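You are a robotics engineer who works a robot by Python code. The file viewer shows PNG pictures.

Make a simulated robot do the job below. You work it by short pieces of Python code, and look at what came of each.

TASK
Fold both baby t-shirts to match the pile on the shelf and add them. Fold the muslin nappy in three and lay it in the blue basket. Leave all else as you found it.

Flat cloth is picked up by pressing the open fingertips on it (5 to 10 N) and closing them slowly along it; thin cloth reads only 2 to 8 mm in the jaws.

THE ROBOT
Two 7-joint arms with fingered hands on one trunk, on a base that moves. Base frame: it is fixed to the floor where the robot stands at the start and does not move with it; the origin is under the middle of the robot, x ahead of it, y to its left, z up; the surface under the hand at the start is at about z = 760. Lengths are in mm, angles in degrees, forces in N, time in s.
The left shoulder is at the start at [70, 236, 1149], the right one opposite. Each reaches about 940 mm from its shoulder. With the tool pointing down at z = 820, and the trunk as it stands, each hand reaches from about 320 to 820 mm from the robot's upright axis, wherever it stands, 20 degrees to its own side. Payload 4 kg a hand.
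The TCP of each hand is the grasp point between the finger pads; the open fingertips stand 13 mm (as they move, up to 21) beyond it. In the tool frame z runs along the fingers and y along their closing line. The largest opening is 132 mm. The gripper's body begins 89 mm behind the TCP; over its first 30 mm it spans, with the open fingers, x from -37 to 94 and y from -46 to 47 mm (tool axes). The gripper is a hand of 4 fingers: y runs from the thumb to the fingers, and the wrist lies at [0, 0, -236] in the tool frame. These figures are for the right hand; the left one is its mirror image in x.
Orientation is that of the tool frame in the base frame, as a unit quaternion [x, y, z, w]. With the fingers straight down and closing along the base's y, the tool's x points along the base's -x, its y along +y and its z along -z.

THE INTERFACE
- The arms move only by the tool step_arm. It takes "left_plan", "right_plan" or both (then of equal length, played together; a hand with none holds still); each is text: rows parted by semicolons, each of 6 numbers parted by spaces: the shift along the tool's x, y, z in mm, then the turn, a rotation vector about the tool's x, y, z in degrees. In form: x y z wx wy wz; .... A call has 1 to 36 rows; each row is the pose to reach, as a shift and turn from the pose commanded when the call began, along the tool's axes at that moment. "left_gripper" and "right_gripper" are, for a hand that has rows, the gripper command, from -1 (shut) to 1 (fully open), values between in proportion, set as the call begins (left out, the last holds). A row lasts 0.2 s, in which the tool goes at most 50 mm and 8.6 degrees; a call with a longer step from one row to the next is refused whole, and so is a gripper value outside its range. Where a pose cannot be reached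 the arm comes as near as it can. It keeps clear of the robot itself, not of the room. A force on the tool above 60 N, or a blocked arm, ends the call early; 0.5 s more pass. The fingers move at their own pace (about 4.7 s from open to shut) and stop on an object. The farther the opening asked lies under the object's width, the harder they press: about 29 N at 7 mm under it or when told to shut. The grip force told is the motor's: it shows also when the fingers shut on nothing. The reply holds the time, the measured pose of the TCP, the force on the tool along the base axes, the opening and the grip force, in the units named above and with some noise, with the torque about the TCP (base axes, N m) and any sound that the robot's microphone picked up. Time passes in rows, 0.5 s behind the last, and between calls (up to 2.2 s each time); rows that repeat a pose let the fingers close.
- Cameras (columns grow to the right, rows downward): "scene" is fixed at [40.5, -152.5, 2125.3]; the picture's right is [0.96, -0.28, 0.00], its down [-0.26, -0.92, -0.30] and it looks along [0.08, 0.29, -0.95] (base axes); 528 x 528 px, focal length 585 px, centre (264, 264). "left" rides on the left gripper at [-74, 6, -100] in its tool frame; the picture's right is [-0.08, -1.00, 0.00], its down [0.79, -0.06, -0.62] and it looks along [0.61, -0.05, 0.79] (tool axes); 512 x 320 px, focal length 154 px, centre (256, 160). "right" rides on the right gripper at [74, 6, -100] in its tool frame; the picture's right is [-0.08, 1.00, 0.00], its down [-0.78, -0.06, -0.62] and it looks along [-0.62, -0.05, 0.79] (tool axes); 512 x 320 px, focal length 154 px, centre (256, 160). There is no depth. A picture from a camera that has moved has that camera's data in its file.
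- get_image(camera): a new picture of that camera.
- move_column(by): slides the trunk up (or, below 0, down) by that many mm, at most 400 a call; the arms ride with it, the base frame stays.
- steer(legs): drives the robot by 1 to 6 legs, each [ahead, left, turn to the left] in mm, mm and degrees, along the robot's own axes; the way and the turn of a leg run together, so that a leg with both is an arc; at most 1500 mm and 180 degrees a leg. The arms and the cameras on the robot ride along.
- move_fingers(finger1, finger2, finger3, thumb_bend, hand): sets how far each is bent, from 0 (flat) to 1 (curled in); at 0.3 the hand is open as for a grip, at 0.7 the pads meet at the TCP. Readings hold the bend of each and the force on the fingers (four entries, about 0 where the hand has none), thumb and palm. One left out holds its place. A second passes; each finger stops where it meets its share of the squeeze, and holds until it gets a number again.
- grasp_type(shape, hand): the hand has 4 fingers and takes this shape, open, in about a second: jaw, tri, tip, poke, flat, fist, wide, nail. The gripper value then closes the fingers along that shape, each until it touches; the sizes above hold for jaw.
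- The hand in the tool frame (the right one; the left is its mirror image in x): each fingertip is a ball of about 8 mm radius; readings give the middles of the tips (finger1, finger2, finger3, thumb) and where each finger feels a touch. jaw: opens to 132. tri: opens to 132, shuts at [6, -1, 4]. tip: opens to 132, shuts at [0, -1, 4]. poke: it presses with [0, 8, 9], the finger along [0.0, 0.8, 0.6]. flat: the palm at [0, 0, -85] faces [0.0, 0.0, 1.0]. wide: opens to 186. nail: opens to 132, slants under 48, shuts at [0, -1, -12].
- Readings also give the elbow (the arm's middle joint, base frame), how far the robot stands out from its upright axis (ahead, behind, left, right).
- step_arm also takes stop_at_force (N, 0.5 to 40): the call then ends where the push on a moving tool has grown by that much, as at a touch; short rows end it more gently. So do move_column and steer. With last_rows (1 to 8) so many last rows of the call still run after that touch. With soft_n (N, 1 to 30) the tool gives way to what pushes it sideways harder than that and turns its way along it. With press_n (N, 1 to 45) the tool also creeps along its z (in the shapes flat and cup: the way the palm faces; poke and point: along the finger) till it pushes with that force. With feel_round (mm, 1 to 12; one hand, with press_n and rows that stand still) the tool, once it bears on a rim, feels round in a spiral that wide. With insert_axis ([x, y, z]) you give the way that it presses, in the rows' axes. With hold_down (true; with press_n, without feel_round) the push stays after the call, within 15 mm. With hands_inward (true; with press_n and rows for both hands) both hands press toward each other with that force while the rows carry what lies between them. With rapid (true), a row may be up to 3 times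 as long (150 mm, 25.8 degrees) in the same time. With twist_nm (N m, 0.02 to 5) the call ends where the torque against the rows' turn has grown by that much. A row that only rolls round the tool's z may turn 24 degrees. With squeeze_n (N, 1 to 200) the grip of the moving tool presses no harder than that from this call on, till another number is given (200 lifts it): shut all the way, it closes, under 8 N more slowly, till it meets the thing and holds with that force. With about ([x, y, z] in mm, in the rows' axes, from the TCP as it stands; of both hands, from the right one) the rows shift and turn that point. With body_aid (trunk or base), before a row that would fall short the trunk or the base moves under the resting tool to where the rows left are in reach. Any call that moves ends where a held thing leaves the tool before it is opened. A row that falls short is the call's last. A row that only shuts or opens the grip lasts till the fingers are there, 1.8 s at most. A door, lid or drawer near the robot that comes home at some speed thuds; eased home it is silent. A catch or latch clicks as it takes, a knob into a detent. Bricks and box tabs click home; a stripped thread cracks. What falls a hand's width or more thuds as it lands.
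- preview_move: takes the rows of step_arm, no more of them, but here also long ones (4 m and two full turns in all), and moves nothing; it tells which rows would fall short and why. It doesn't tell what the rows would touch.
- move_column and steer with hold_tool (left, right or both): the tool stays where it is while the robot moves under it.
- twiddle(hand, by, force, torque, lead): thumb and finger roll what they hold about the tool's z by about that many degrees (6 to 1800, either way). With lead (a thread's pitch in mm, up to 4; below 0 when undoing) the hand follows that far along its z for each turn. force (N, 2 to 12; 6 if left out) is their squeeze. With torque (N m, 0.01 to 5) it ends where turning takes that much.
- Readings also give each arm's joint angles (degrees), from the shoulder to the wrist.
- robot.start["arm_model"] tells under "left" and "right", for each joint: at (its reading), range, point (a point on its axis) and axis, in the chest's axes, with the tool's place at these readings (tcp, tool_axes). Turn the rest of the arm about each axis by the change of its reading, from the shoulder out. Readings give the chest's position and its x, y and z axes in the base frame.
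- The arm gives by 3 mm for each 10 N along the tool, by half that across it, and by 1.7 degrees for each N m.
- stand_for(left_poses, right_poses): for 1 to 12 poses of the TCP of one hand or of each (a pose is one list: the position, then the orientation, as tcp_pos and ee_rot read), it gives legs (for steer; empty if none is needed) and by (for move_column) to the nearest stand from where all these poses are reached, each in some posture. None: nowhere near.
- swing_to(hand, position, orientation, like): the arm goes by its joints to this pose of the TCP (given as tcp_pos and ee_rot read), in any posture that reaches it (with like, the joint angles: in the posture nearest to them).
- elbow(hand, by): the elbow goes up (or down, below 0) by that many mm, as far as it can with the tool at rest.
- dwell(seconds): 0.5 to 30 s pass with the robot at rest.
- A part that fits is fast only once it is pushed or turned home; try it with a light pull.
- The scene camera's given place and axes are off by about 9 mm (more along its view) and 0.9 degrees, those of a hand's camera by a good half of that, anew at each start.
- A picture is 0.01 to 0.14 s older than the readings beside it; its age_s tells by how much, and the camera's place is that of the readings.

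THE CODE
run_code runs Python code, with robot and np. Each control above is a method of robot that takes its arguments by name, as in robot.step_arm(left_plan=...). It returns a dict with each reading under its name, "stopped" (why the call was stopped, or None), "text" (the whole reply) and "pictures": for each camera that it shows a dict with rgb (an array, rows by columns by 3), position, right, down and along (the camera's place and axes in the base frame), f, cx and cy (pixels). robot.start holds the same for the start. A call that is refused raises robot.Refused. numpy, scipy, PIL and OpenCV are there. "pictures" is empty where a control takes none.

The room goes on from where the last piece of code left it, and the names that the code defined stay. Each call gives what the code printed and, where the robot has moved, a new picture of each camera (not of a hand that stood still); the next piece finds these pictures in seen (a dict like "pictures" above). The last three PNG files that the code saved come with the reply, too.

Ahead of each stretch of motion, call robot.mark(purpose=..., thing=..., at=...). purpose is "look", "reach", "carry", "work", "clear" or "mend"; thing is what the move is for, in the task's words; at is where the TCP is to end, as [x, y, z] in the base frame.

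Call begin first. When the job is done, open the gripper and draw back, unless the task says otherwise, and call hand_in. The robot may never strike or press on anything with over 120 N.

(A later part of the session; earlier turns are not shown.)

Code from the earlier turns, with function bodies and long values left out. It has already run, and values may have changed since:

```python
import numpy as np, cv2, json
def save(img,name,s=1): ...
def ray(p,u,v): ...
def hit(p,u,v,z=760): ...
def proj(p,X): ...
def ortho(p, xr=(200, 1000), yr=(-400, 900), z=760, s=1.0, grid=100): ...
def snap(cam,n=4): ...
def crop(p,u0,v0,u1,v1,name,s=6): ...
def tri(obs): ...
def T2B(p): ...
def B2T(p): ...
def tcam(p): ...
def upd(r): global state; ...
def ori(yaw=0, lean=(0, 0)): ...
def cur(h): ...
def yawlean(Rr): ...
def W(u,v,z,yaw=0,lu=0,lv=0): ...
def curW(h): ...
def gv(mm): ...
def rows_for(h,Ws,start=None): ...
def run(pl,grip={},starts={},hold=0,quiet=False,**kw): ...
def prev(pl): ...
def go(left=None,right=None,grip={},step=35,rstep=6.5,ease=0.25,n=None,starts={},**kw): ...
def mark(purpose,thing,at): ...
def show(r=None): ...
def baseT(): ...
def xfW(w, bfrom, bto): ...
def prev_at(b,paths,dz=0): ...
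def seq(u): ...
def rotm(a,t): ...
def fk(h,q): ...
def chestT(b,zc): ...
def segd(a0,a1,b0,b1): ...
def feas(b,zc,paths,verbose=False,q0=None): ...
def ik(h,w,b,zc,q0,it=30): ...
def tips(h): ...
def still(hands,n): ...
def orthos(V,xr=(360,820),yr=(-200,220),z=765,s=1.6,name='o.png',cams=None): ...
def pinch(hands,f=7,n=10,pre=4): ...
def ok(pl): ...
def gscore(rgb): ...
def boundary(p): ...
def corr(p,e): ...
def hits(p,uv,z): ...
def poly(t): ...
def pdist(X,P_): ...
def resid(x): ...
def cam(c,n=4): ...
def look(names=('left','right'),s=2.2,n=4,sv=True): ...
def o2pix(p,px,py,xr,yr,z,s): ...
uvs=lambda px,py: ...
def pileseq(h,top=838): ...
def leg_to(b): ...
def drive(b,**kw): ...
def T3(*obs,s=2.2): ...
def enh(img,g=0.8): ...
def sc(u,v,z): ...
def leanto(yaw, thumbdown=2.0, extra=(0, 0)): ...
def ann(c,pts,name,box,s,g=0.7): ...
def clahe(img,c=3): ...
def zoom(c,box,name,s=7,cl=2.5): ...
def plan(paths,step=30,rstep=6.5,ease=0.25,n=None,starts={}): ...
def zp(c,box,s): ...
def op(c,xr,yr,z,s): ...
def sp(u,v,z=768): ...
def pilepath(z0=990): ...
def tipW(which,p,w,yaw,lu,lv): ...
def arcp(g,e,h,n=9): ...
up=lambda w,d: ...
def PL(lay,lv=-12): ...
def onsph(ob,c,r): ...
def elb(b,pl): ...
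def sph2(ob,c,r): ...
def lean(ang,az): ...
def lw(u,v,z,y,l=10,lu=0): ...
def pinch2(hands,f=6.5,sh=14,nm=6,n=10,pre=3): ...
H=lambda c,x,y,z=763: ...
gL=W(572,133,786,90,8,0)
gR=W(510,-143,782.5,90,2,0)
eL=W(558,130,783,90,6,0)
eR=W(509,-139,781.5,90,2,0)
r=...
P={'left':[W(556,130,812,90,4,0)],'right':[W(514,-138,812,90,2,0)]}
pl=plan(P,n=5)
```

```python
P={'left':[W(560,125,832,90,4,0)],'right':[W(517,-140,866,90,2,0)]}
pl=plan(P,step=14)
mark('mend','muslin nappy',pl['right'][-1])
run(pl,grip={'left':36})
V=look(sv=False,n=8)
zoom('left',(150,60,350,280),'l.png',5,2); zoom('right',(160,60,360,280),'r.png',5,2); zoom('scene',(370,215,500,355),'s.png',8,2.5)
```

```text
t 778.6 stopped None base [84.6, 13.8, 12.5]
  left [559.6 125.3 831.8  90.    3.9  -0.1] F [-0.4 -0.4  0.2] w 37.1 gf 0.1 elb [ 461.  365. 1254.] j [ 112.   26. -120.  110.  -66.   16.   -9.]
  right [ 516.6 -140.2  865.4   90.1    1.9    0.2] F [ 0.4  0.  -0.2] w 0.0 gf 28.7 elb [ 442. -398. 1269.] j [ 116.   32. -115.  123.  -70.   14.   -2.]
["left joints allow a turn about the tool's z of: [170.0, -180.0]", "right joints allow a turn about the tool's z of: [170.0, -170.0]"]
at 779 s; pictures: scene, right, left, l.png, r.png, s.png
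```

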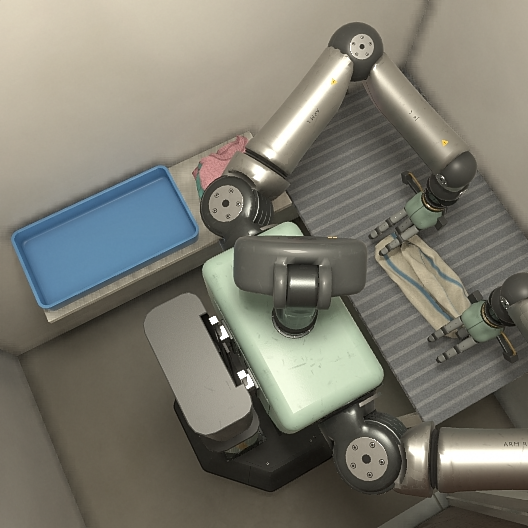

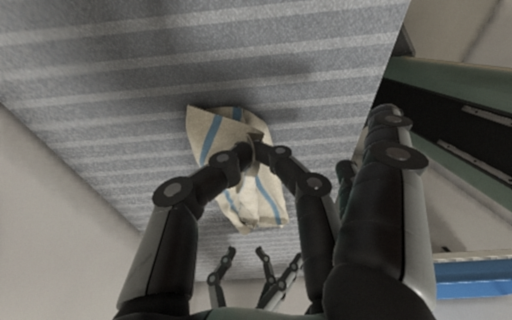

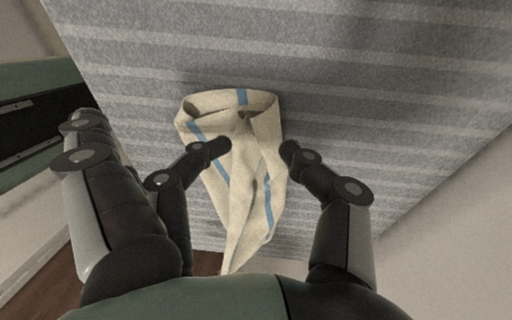

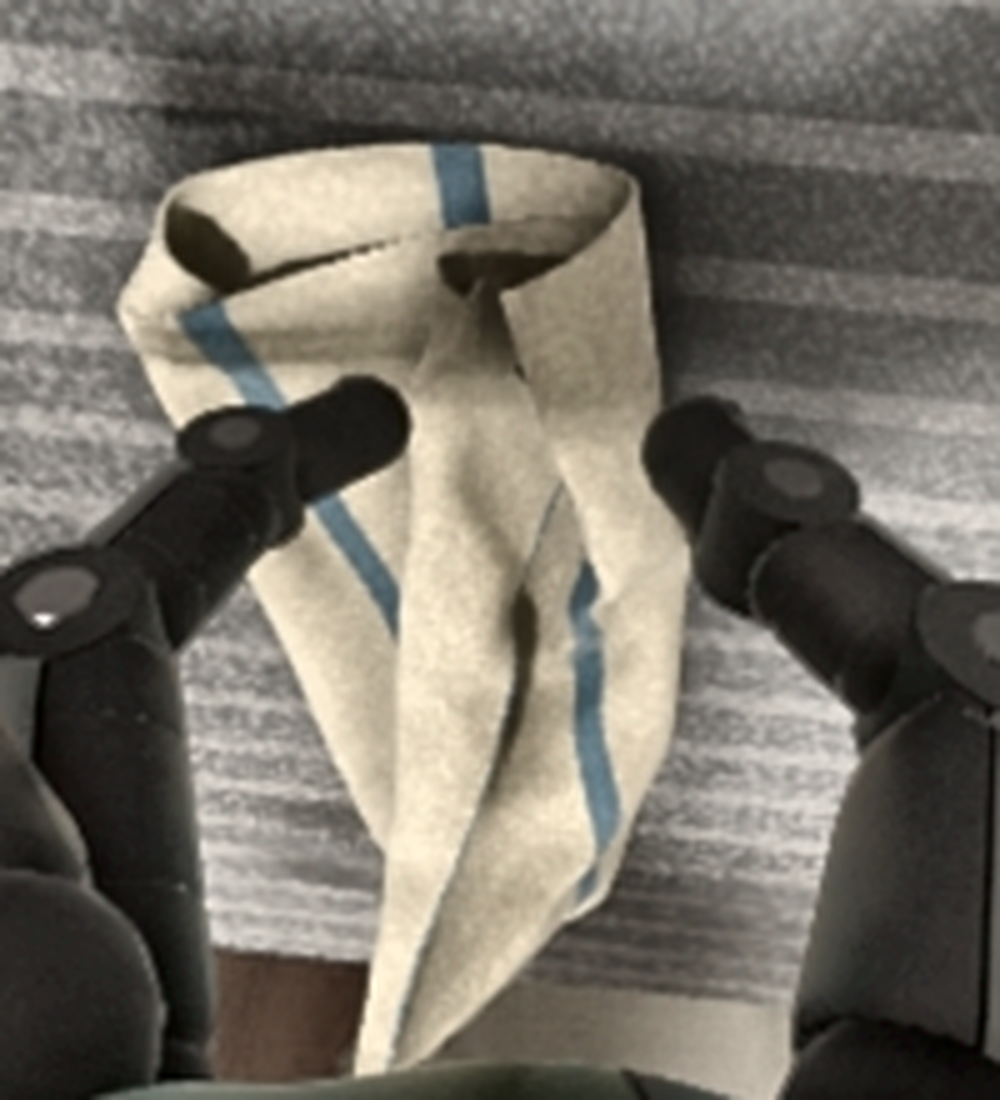

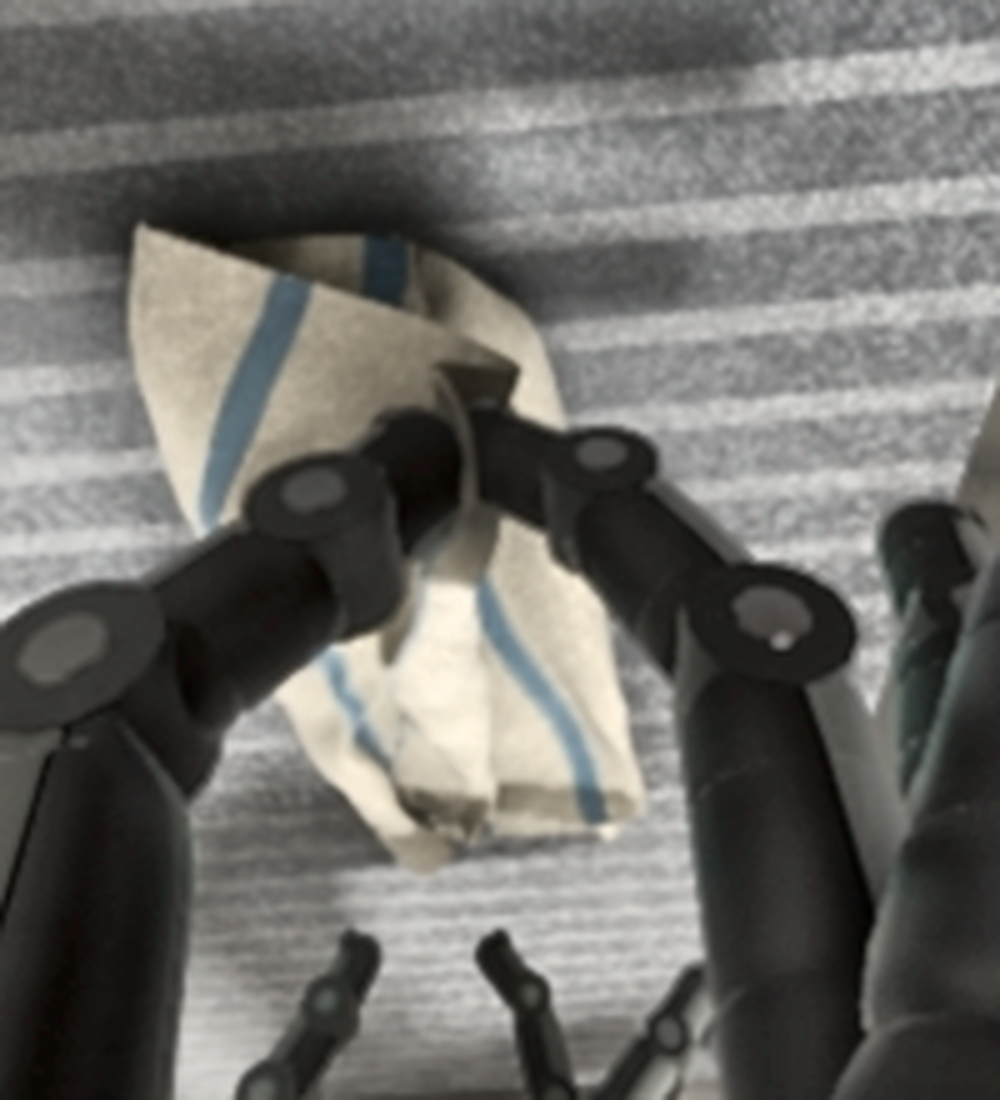

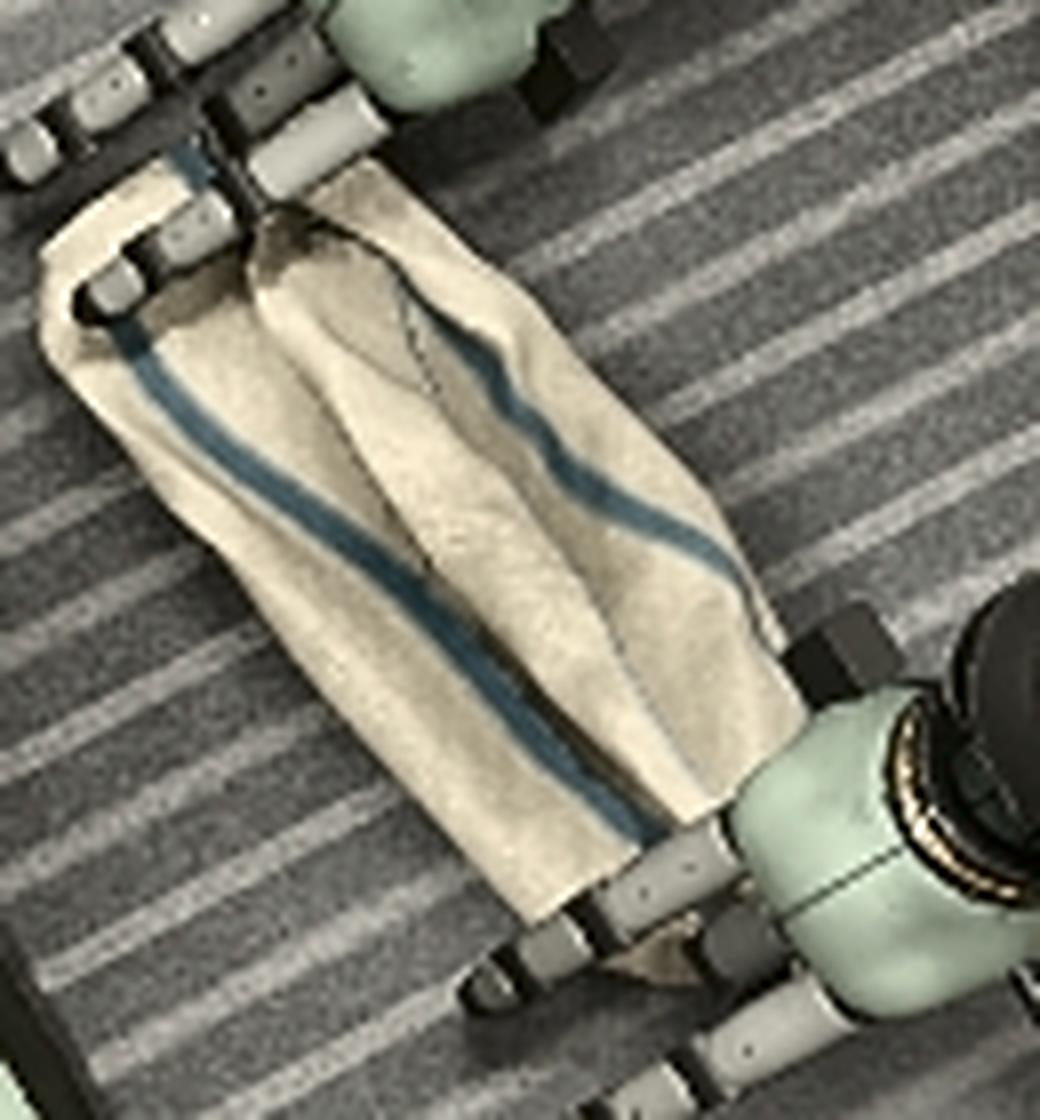

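```python
b=baseT()
P={'right':[W(535,-165,980,90,-3,0),W(580,-215,1140,90,-12,2),W(625,-250,1285,90,-24,3)],
   'left':[W(560,120,900,92,0,10),W(570,40,985,96,-5,32),W(590,-85,1020,98,-8,55)]}
pl=plan(P,step=30,rstep=6)
print(len(pl['left']),feas(b,1148.5,pl),ok(pl),elb(b,pl))
if ok(pl):
    mark('mend','muslin nappy',pl['right'][-1])
    run(pl)
    V=look(['scene','left','right'])
```

```text
20 (np.float64(0.0), 3, 271) True {'right': (np.float64(-407.0), np.float64(-362.0), array([ 251., -362., 1461.]), 3), 'left': (np.float64(355.0), np.float64(455.0), array([ 437.,  431., 1174.]), 23)}
t 783.2 stopped None base [84.6, 13.7, 12.5]
  left [ 590.9  -85.6 1020.3   98.    -7.7   55. ] F [-2.3  0.2 -0.4] w 37.0 gf 0.0 elb [ 436.  432. 1212.] j [104.  40. -98. 116. -30.  10.   5.]
  right [ 623.8 -251.7 1285.2   89.8  -24.4    2.9] F [ 0.6 -0.  -0.4] w 0.0 gf 29.1 elb [ 254. -371. 1455.] j [ 166.   27. -131.   88.  -83.   43.  -44.]
["left joints allow a turn about the tool's z of: [190.0, -170.0]", "right joints allow a turn about the tool's z of: [210.0, -130.0]"]
at 784 s; pictures: scene, right, left, scene.png, left.png, right.png
```

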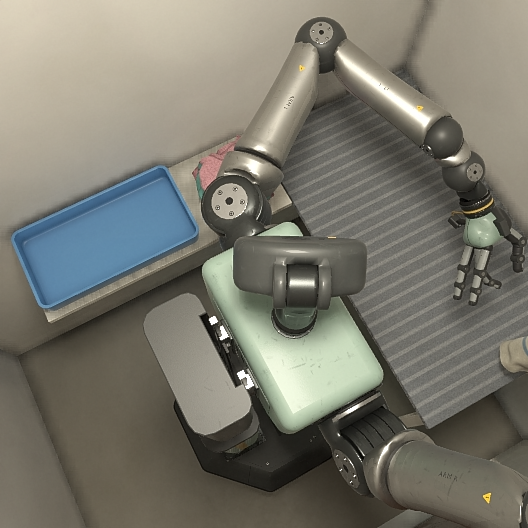

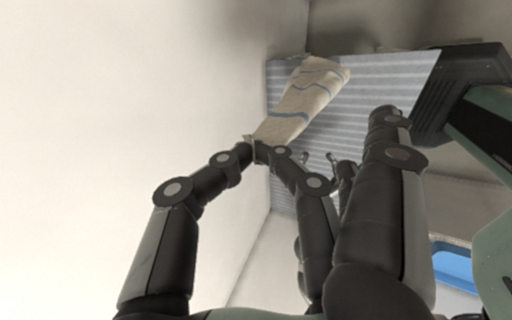

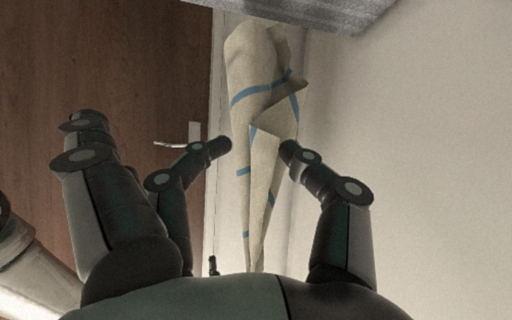

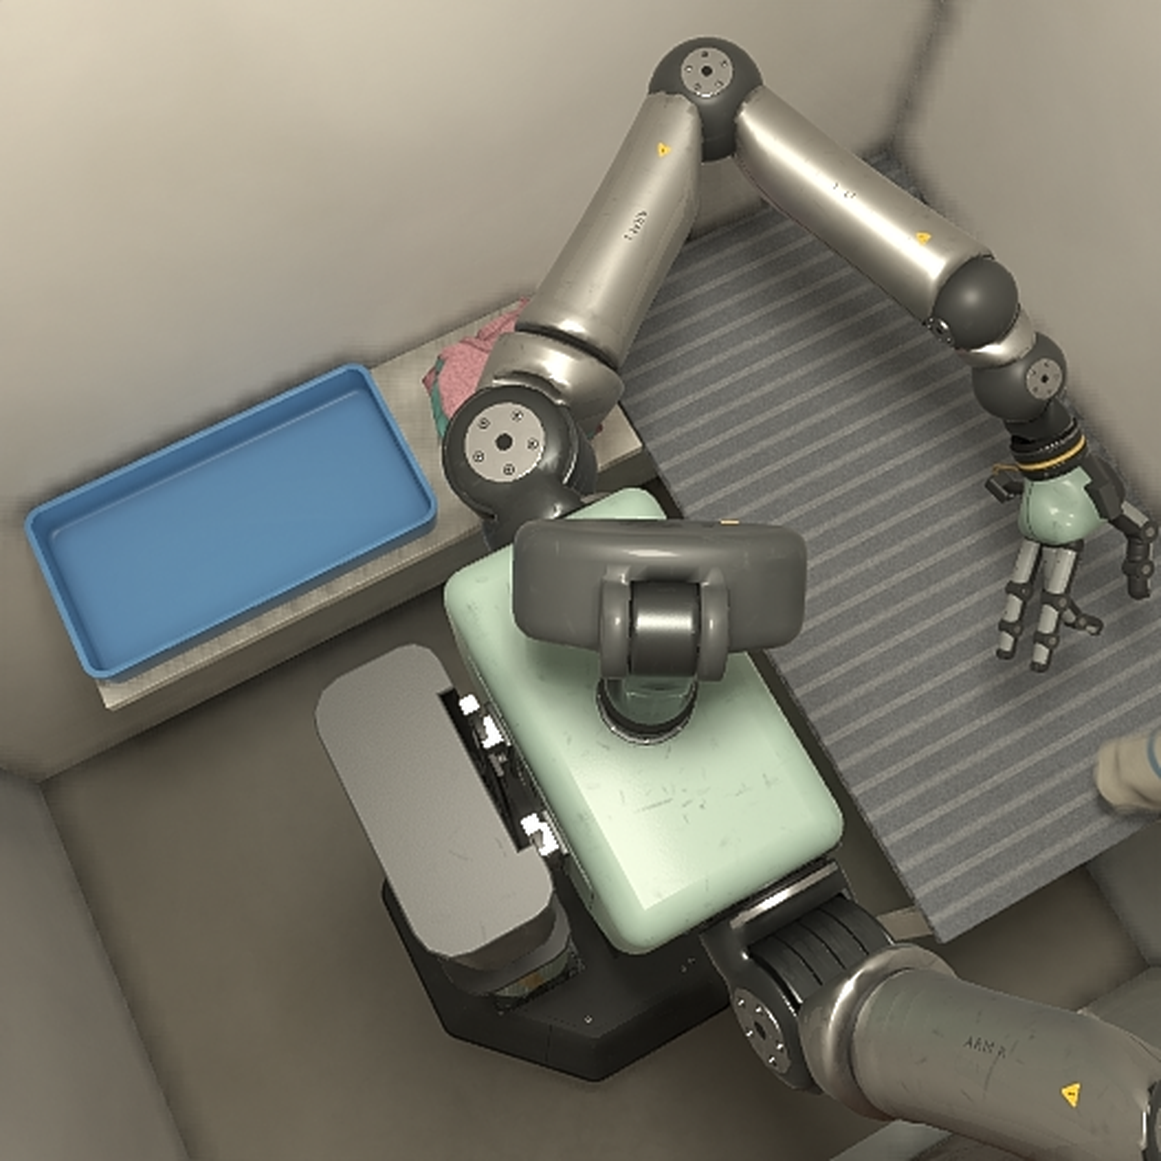

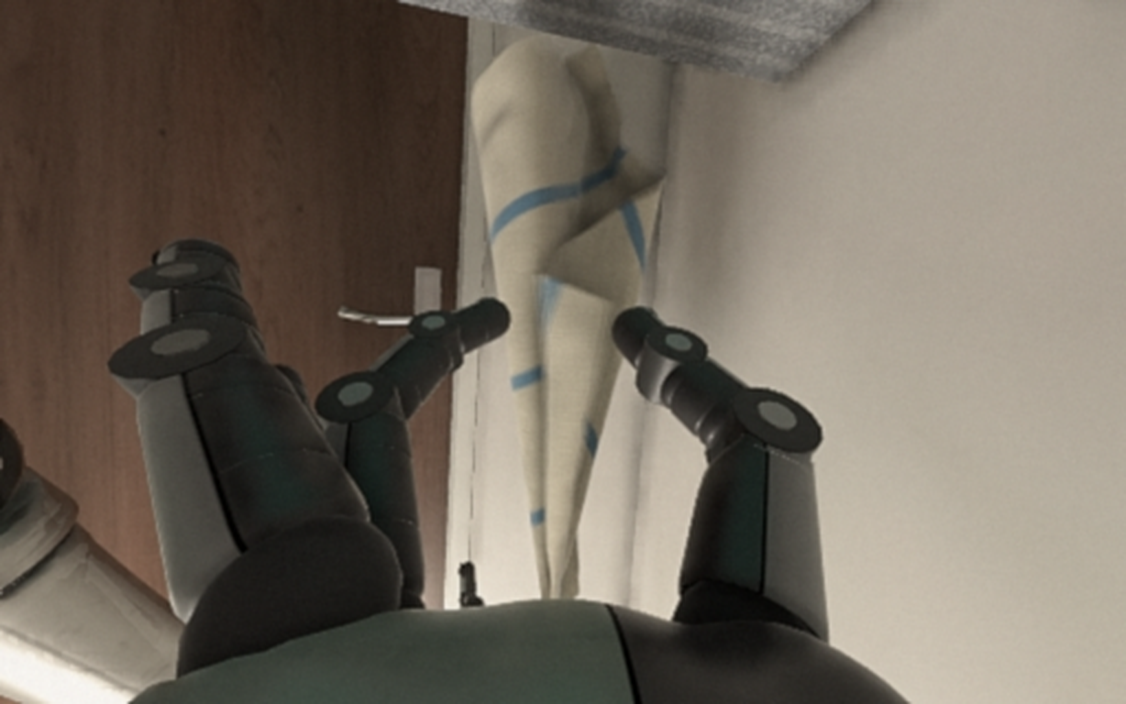

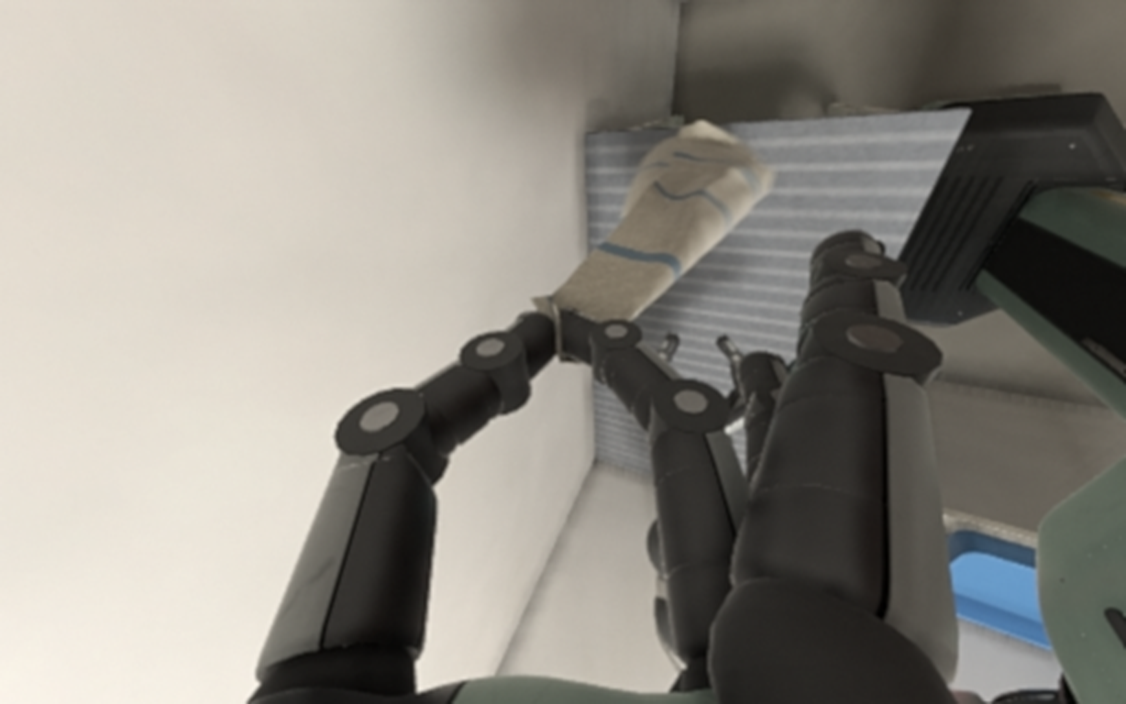

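```python
V=look(sv=False,n=10)
zoom('left',(195,5,325,280),'l.png',4.5,2.5); zoom('right',(235,40,365,170),'r.png',7,2.5)
```

```text
at 787 s; pictures: l.png, r.png
```

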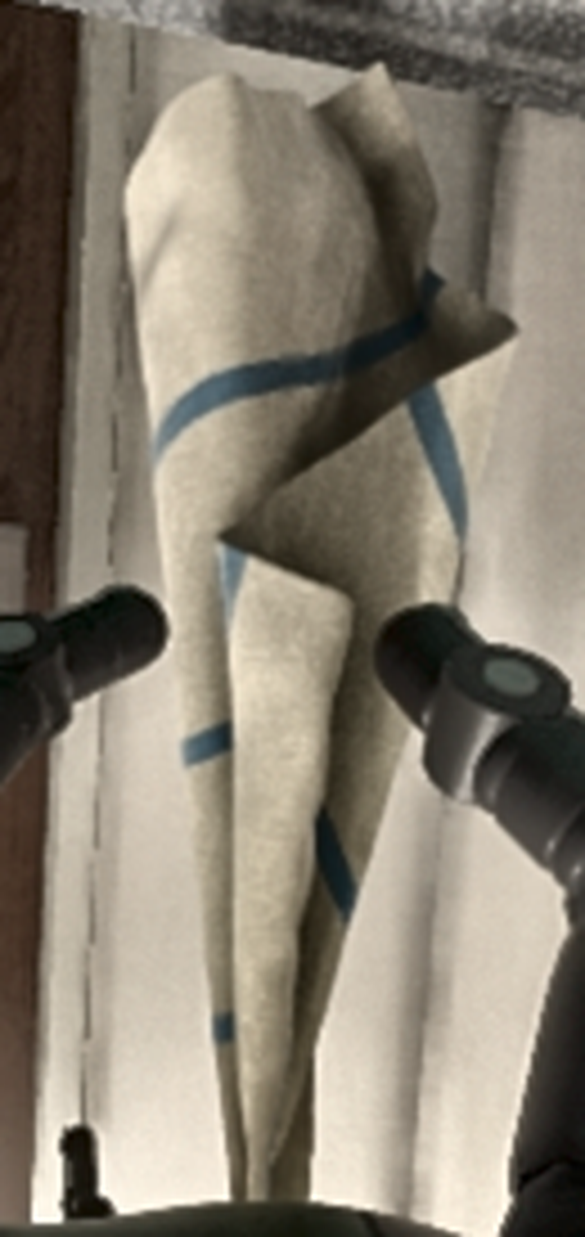

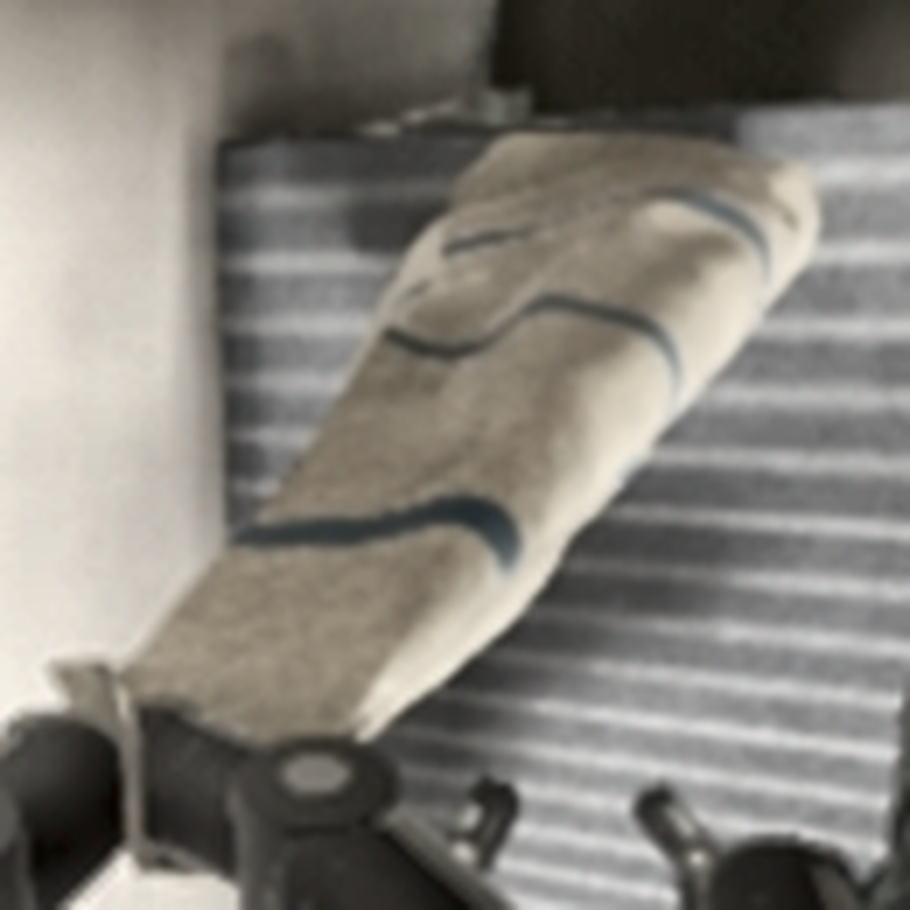

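```python
fl=zp('left',(195,5,325,280),4.5)
C=curW('right')[:3]
for r in (280,290,300): print(r,sph2(fl(350,600),C,r))
for v in (-190,-210,-230,-250):
    o,d=ray(*fl(350,600)); t=(v-o[1])/d[1]; p=o+t*d
    o,d=ray(*fl(222,540)); t=(v-o[1])/d[1]; q=o+t*d
    print(v,p.round(),np.linalg.norm(p-C).round(),q.round(),np.linalg.norm(q-C).round())
V0=dict(V)
```

```text
code242:6: RuntimeWarning: invalid value encountered in sqrt
  o,d=ray(*ob); d=d/np.linalg.norm(d); bq=d@(o-c); D=bq*bq-((o-c)@(o-c)-r*r); return [(o+t*d).round() for t in (-bq-np.sqrt(D),-bq+np.sqrt(D))]
280 [array([nan, nan, nan]), array([nan, nan, nan])]
290 [array([ 637., -204.,  999.]), array([ 648., -244.,  996.])]
300 [array([ 621., -148., 1004.]), array([ 664., -300.,  992.])]
-190 [ 633. -190. 1001.] 291.0 [ 589. -190.  985.] 309.0
-210 [ 639. -210.  999.] 290.0 [ 591. -210.  982.] 308.0
-230 [ 644. -230.  997.] 289.0 [ 593. -230.  979.] 309.0
-250 [ 650. -250.  996.] 291.0 [ 595. -250.  976.] 311.0
at 787 s; pictures: none, as the robot has not moved
```

```python
def leanL(ang,az): return (-ang*np.cos(np.radians(az)),ang*np.sin(np.radians(az)))
P={'left':[W(648,-128,1024,76,*leanL(60,104))]}
pl=plan(P,step=20,rstep=5)
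print(len(pl['left']),ok(pl),elb(b,pl))
if ok(pl):
    mark('mend','muslin nappy',pl['left'][-1])
    run(pl)
    V=look(sv=False,n=8)
    zoom('left',(175,5,335,280),'l.png',4.5,2.5)
```

```text
6 True {'left': (np.float64(341.0), np.float64(424.0), array([ 480.,  341., 1193.]), 32)}
t 788.2 stopped None base [84.6, 13.7, 12.5]
  left [ 648.3 -128.  1023.9   75.9   14.2   58. ] F [-2.  -0.6  0.4] w 37.0 gf 0.1 elb [ 481.  347. 1207.] j [ 101.   24. -102.   84.  -26.   43.  -15.]
  right [ 623.7 -252.  1285.1   89.9  -24.3    2.8] F [ 0.5 -0.  -0.2] w 0.0 gf 29.5 elb [ 254. -372. 1455.] j [ 166.   27. -131.   89.  -83.   43.  -43.]
["left joints allow a turn about the tool's z of: [190.0, -220.0]"]
at 789 s; pictures: scene, left, l.png
```

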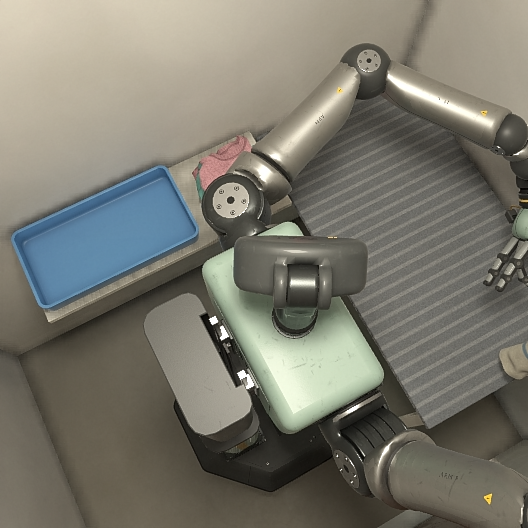

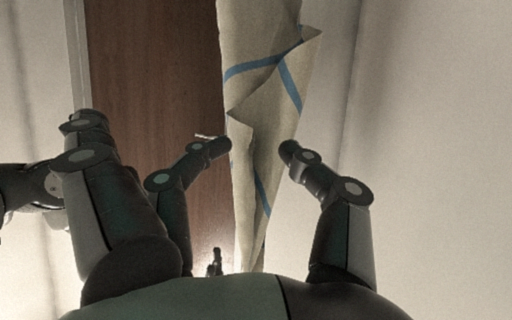

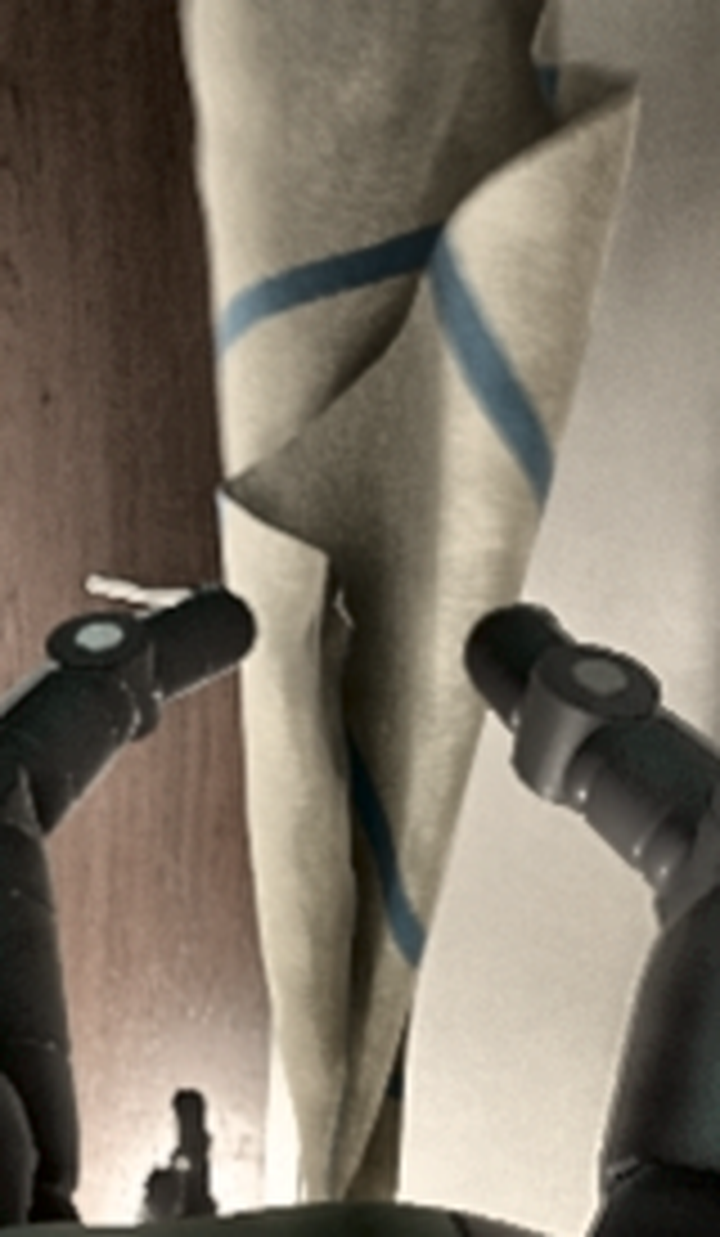

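```python
f0=lambda x,y:(V0['left'],195+x/4.5,5+y/4.5)
f1=zp('left',(175,5,335,280),4.5)
print('D',tri([f0(338,592),f1(328,553)]),'D2',tri([f0(352,605),f1(350,625)]),tri([f0(352,605),f1(338,590)]))
print('stripe end',tri([f0(222,540),f1(222,487)]))
print('s2 end',tri([f0(420,388),f1(440,235)]),'far fold',tri([f0(517,325),f1(638,78)]))
print('edge hi',tri([f0(325,800),f1(352,870)]))
print(tips('left'))
```

```text
D (array([ 625.6, -179.1, 1001. ]), [1.9, 1.9]) D2 (array([ 631.3, -175.9, 1011.6]), [8.7, 8.7]) (array([ 629.5, -174.4, 1007.5]), [4.3, 4.3])
stripe end (array([ 589.7, -195.8,  984.7]), [0.8, 0.8])
s2 end (array([ 647.8, -179.2,  932.3]), [1.4, 1.4]) far fold (array([ 687. , -191.2,  899.3]), [4.6, 4.6])
edge hi (array([ 632.5, -185.9, 1076.7]), [10.1, 10.1])
[[ 553.6  -82.2 1010.3]
 [ 620.  -125.9 1020.2]
 [ 548.2 -104.8 1049.2]
 [ 675.1 -136.9 1022.2]]
at 789 s; pictures: none, as the robot has not moved
```

```python
P={'left':[W(592,-140,1014,78,*leanL(62,102))],'right':[W(624,-252,1285,135,-24.3,2.8)]}
pl=plan(P,step=12,rstep=4.5)
print(len(pl['left']),ok(pl),elb(b,pl))
if ok(pl):
    mark('mend','muslin nappy',pl['left'][-1])
    run(pl)
```

```text
14 True {'left': (np.float64(342.0), np.float64(372.0), array([ 471.,  372., 1168.]), 46), 'right': (np.float64(-366.0), np.float64(-366.0), array([ 250., -366., 1460.]), 3)}
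t 793.2 stopped None base [84.6, 13.8, 12.5]
  left [ 591.4 -138.7 1014.2   78.5   13.    60.8] F [-2.2 -0.3  0.7] w 37.0 gf 0.1 elb [ 471.  377. 1187.] j [ 98.  29. -98.  99. -24.  32. -10.]
  right [ 624.7 -250.6 1284.8  135.2  -24.     2.8] F [ 0.5 -0.2 -0.2] w 0.0 gf 28.7 elb [ 241. -359. 1464.] j [ 169.   24. -137.   90.  -77.   47.  -87.]
["left joints allow a turn about the tool's z of: [190.0, -200.0]", "right joints allow a turn about the tool's z of: [260.0, -80.0]"]
at 793 s; pictures: scene, right, left
```

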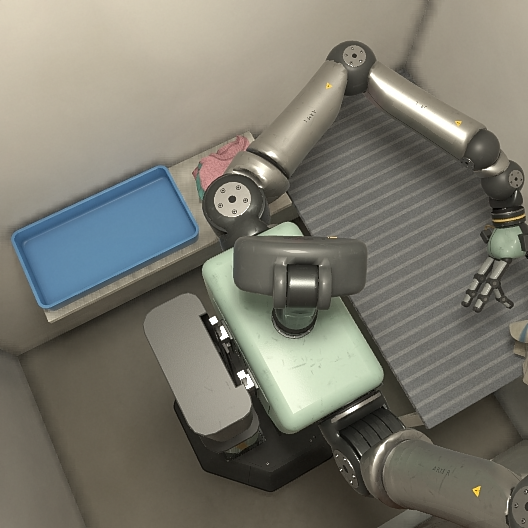

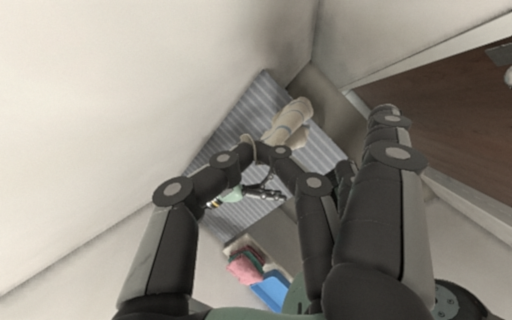

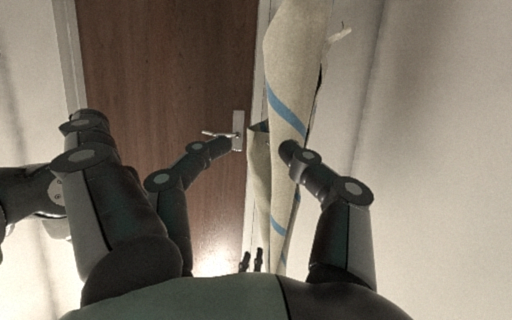

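```python
V1=dict(V); V=look(sv=False,n=10)
zoom('left',(185,40,335,260),'l.png',5.5,2.5); zoom('right',(235,30,395,190),'r.png',6,2.5)
```

```text
at 793 s; pictures: l.png, r.png
```

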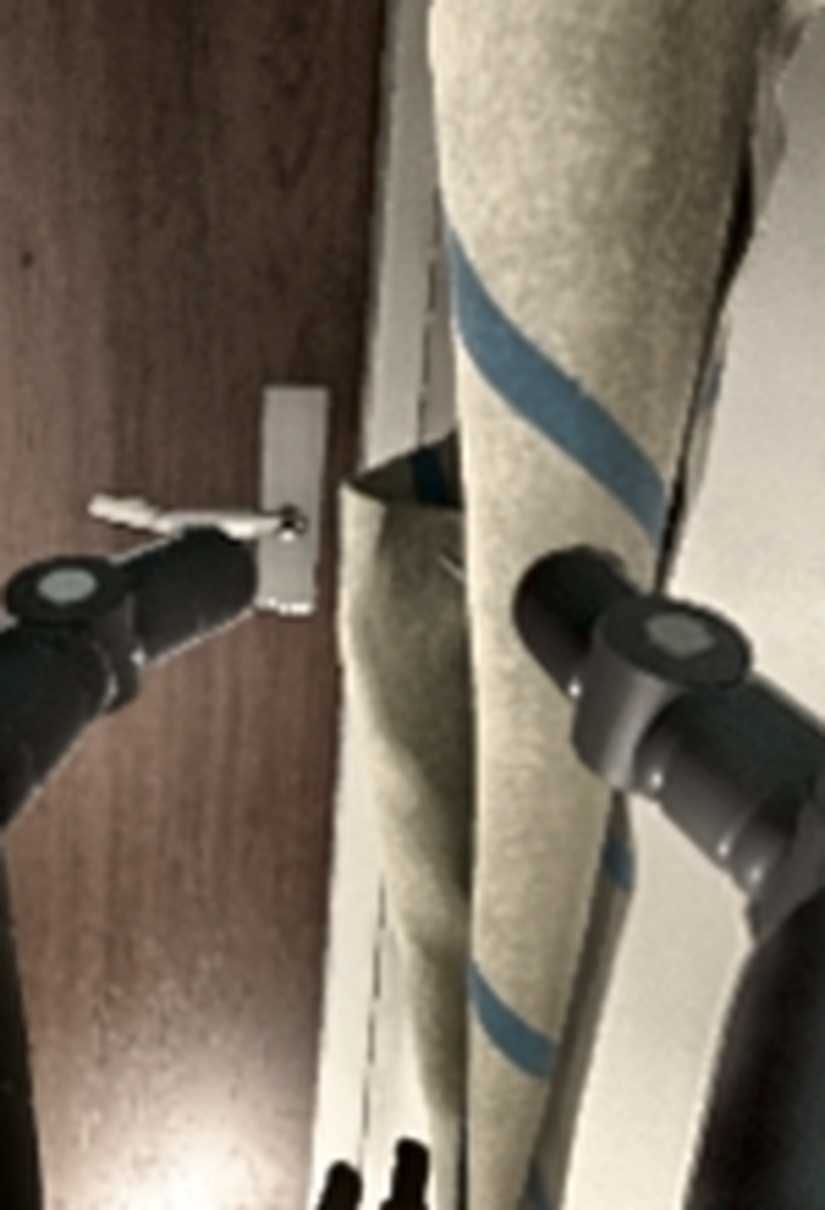

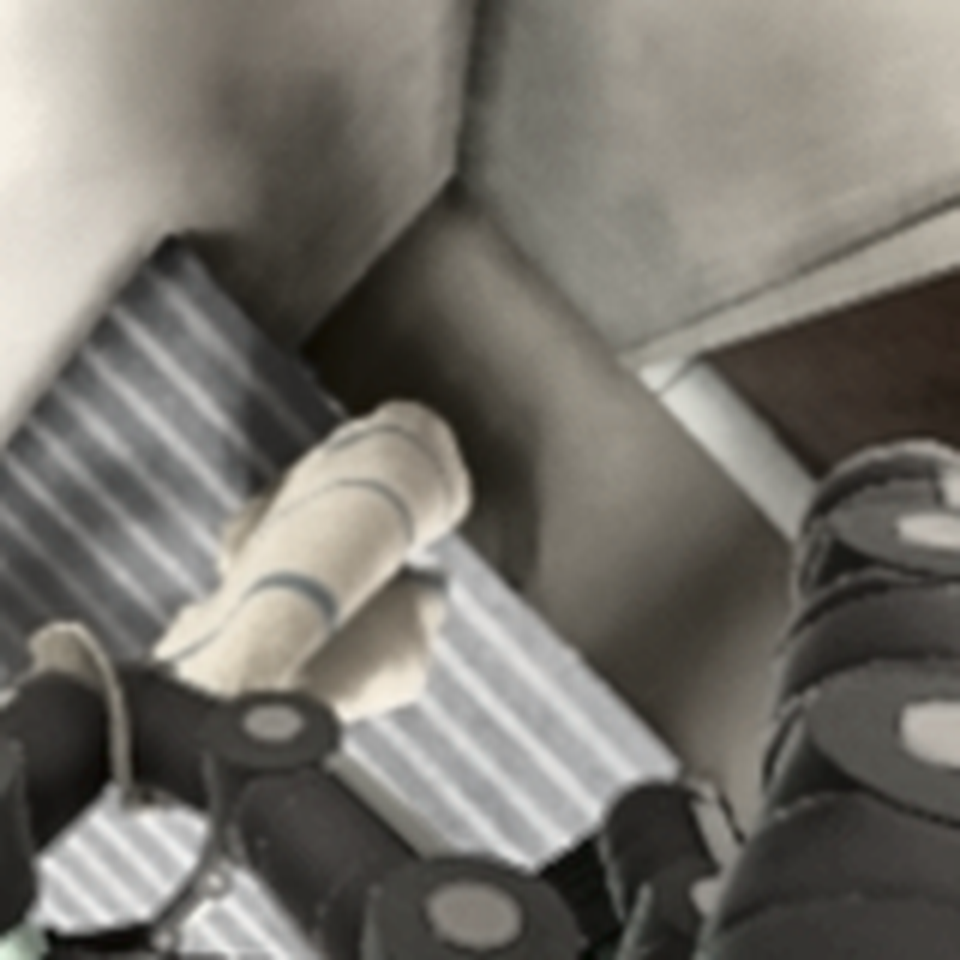

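```python
fl=zp('left',(185,40,335,260),5.5); fr=zp('right',(235,30,395,190),6)
print('crease end',tri([fl(345,485),fr(445,600)]),tri([fl(385,500),fr(435,640)]),tri([fl(345,640),fr(425,695)]))
print('stripe end',tri([fl(425,455),fr(425,575)]))
print('lobe',tri([fl(455,300),fr(222,555)]))
for r in (285,290,295): print(sph2(fl(345,485),curW('right')[:3],r))
print(V['left']['position'],tips('left'))
save(V['scene']['rgb'][230:400,430:528],'s.png',6)
```

```text
crease end (array([ 560.2, -264.5,  994. ]), [6.9, 6.9]) (array([ 562.6, -254.4,  999.4]), [4.6, 4.6]) (array([ 556.1, -243.6, 1038.3]), [4.8, 4.8])
stripe end (array([ 577.3, -266.1,  984.9]), [1.6, 1.6])
lobe (array([ 617.1, -202.4,  958.5]), [28.5, 28.5])
[array([nan, nan, nan]), array([nan, nan, nan])]
[array([nan, nan, nan]), array([nan, nan, nan])]
[array([nan, nan, nan]), array([nan, nan, nan])]
[611.  -19.2 998. ] [[ 494.8  -97.  1000.9]
 [ 563.  -137.8 1011. ]
 [ 491.1 -118.3 1040.7]
 [ 618.5 -146.7 1012.2]]
at 793 s; pictures: s.png
```

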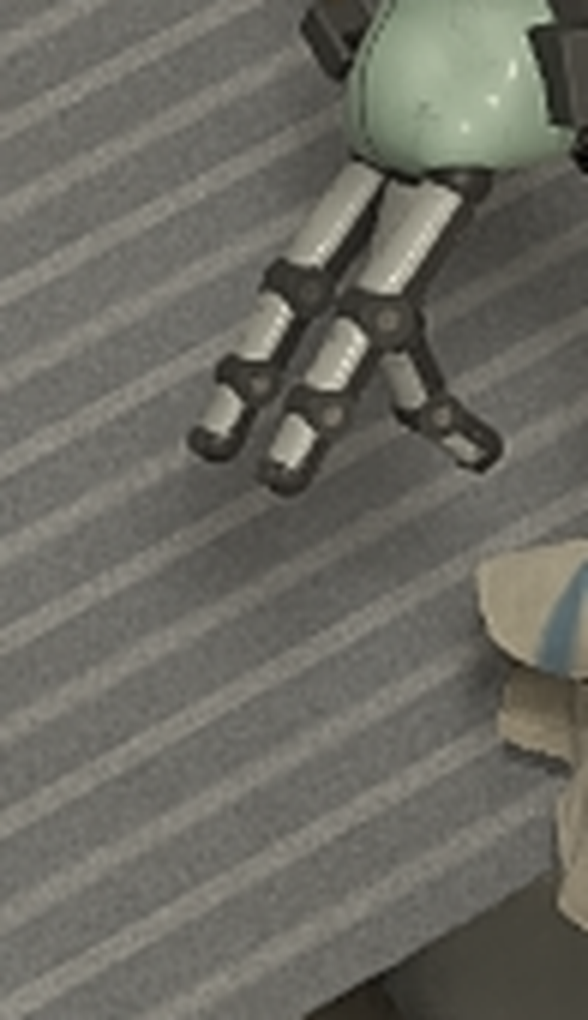

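```python
P={'left':[W(585,-136,1018,84,*leanL(62,96))],'right':[W(624,-252,1285,110,-24.3,2.8)]}
pl=plan(P,step=12,rstep=3.5)
if ok(pl):
    mark('mend','muslin nappy',pl['left'][-1])
    run(pl,grip={'left':30})
```

```text
t 795.6 stopped None base [84.6, 13.7, 12.5]
  left [ 585.5 -136.2 1017.7   83.9    6.3   61.8] F [-2.  -0.2  0. ] w 29.6 gf 0.0 elb [ 463.  393. 1189.] j [ 98.  32. -98. 105. -23.  23.  -6.]
  right [ 624.  -252.  1284.7  110.   -24.5    3. ] F [ 0.6 -0.2 -0.4] w 0.0 gf 29.3 elb [ 246. -367. 1459.] j [ 168.   26. -134.   90.  -79.   44.  -62.]
["left joints allow a turn about the tool's z of: [190.0, -190.0]", "right joints allow a turn about the tool's z of: [230.0, -110.0]"]
at 796 s; pictures: scene, right, left
```

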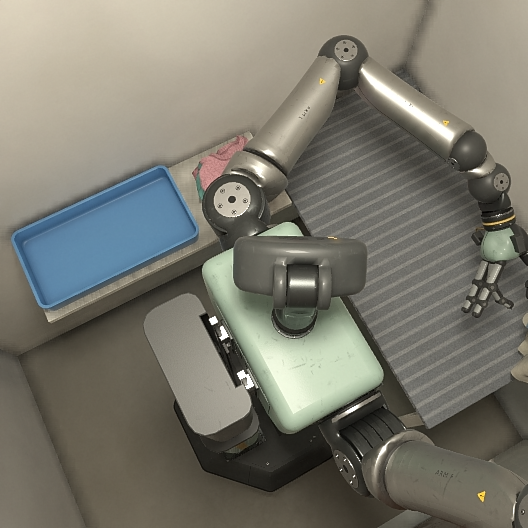

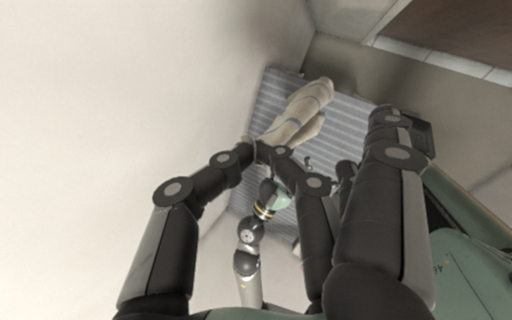

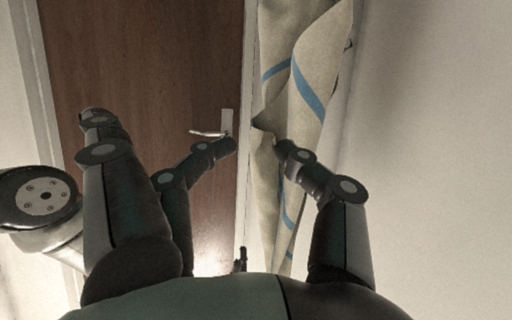

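```python
V=look(sv=False,n=10)
zoom('left',(185,40,335,260),'l.png',5.5,2.5); zoom('right',(235,30,395,190),'r.png',6,2.5); save(V['scene']['rgb'][250:400,430:528],'s.png',6)
```

```text
at 796 s; pictures: l.png, r.png, s.png
```

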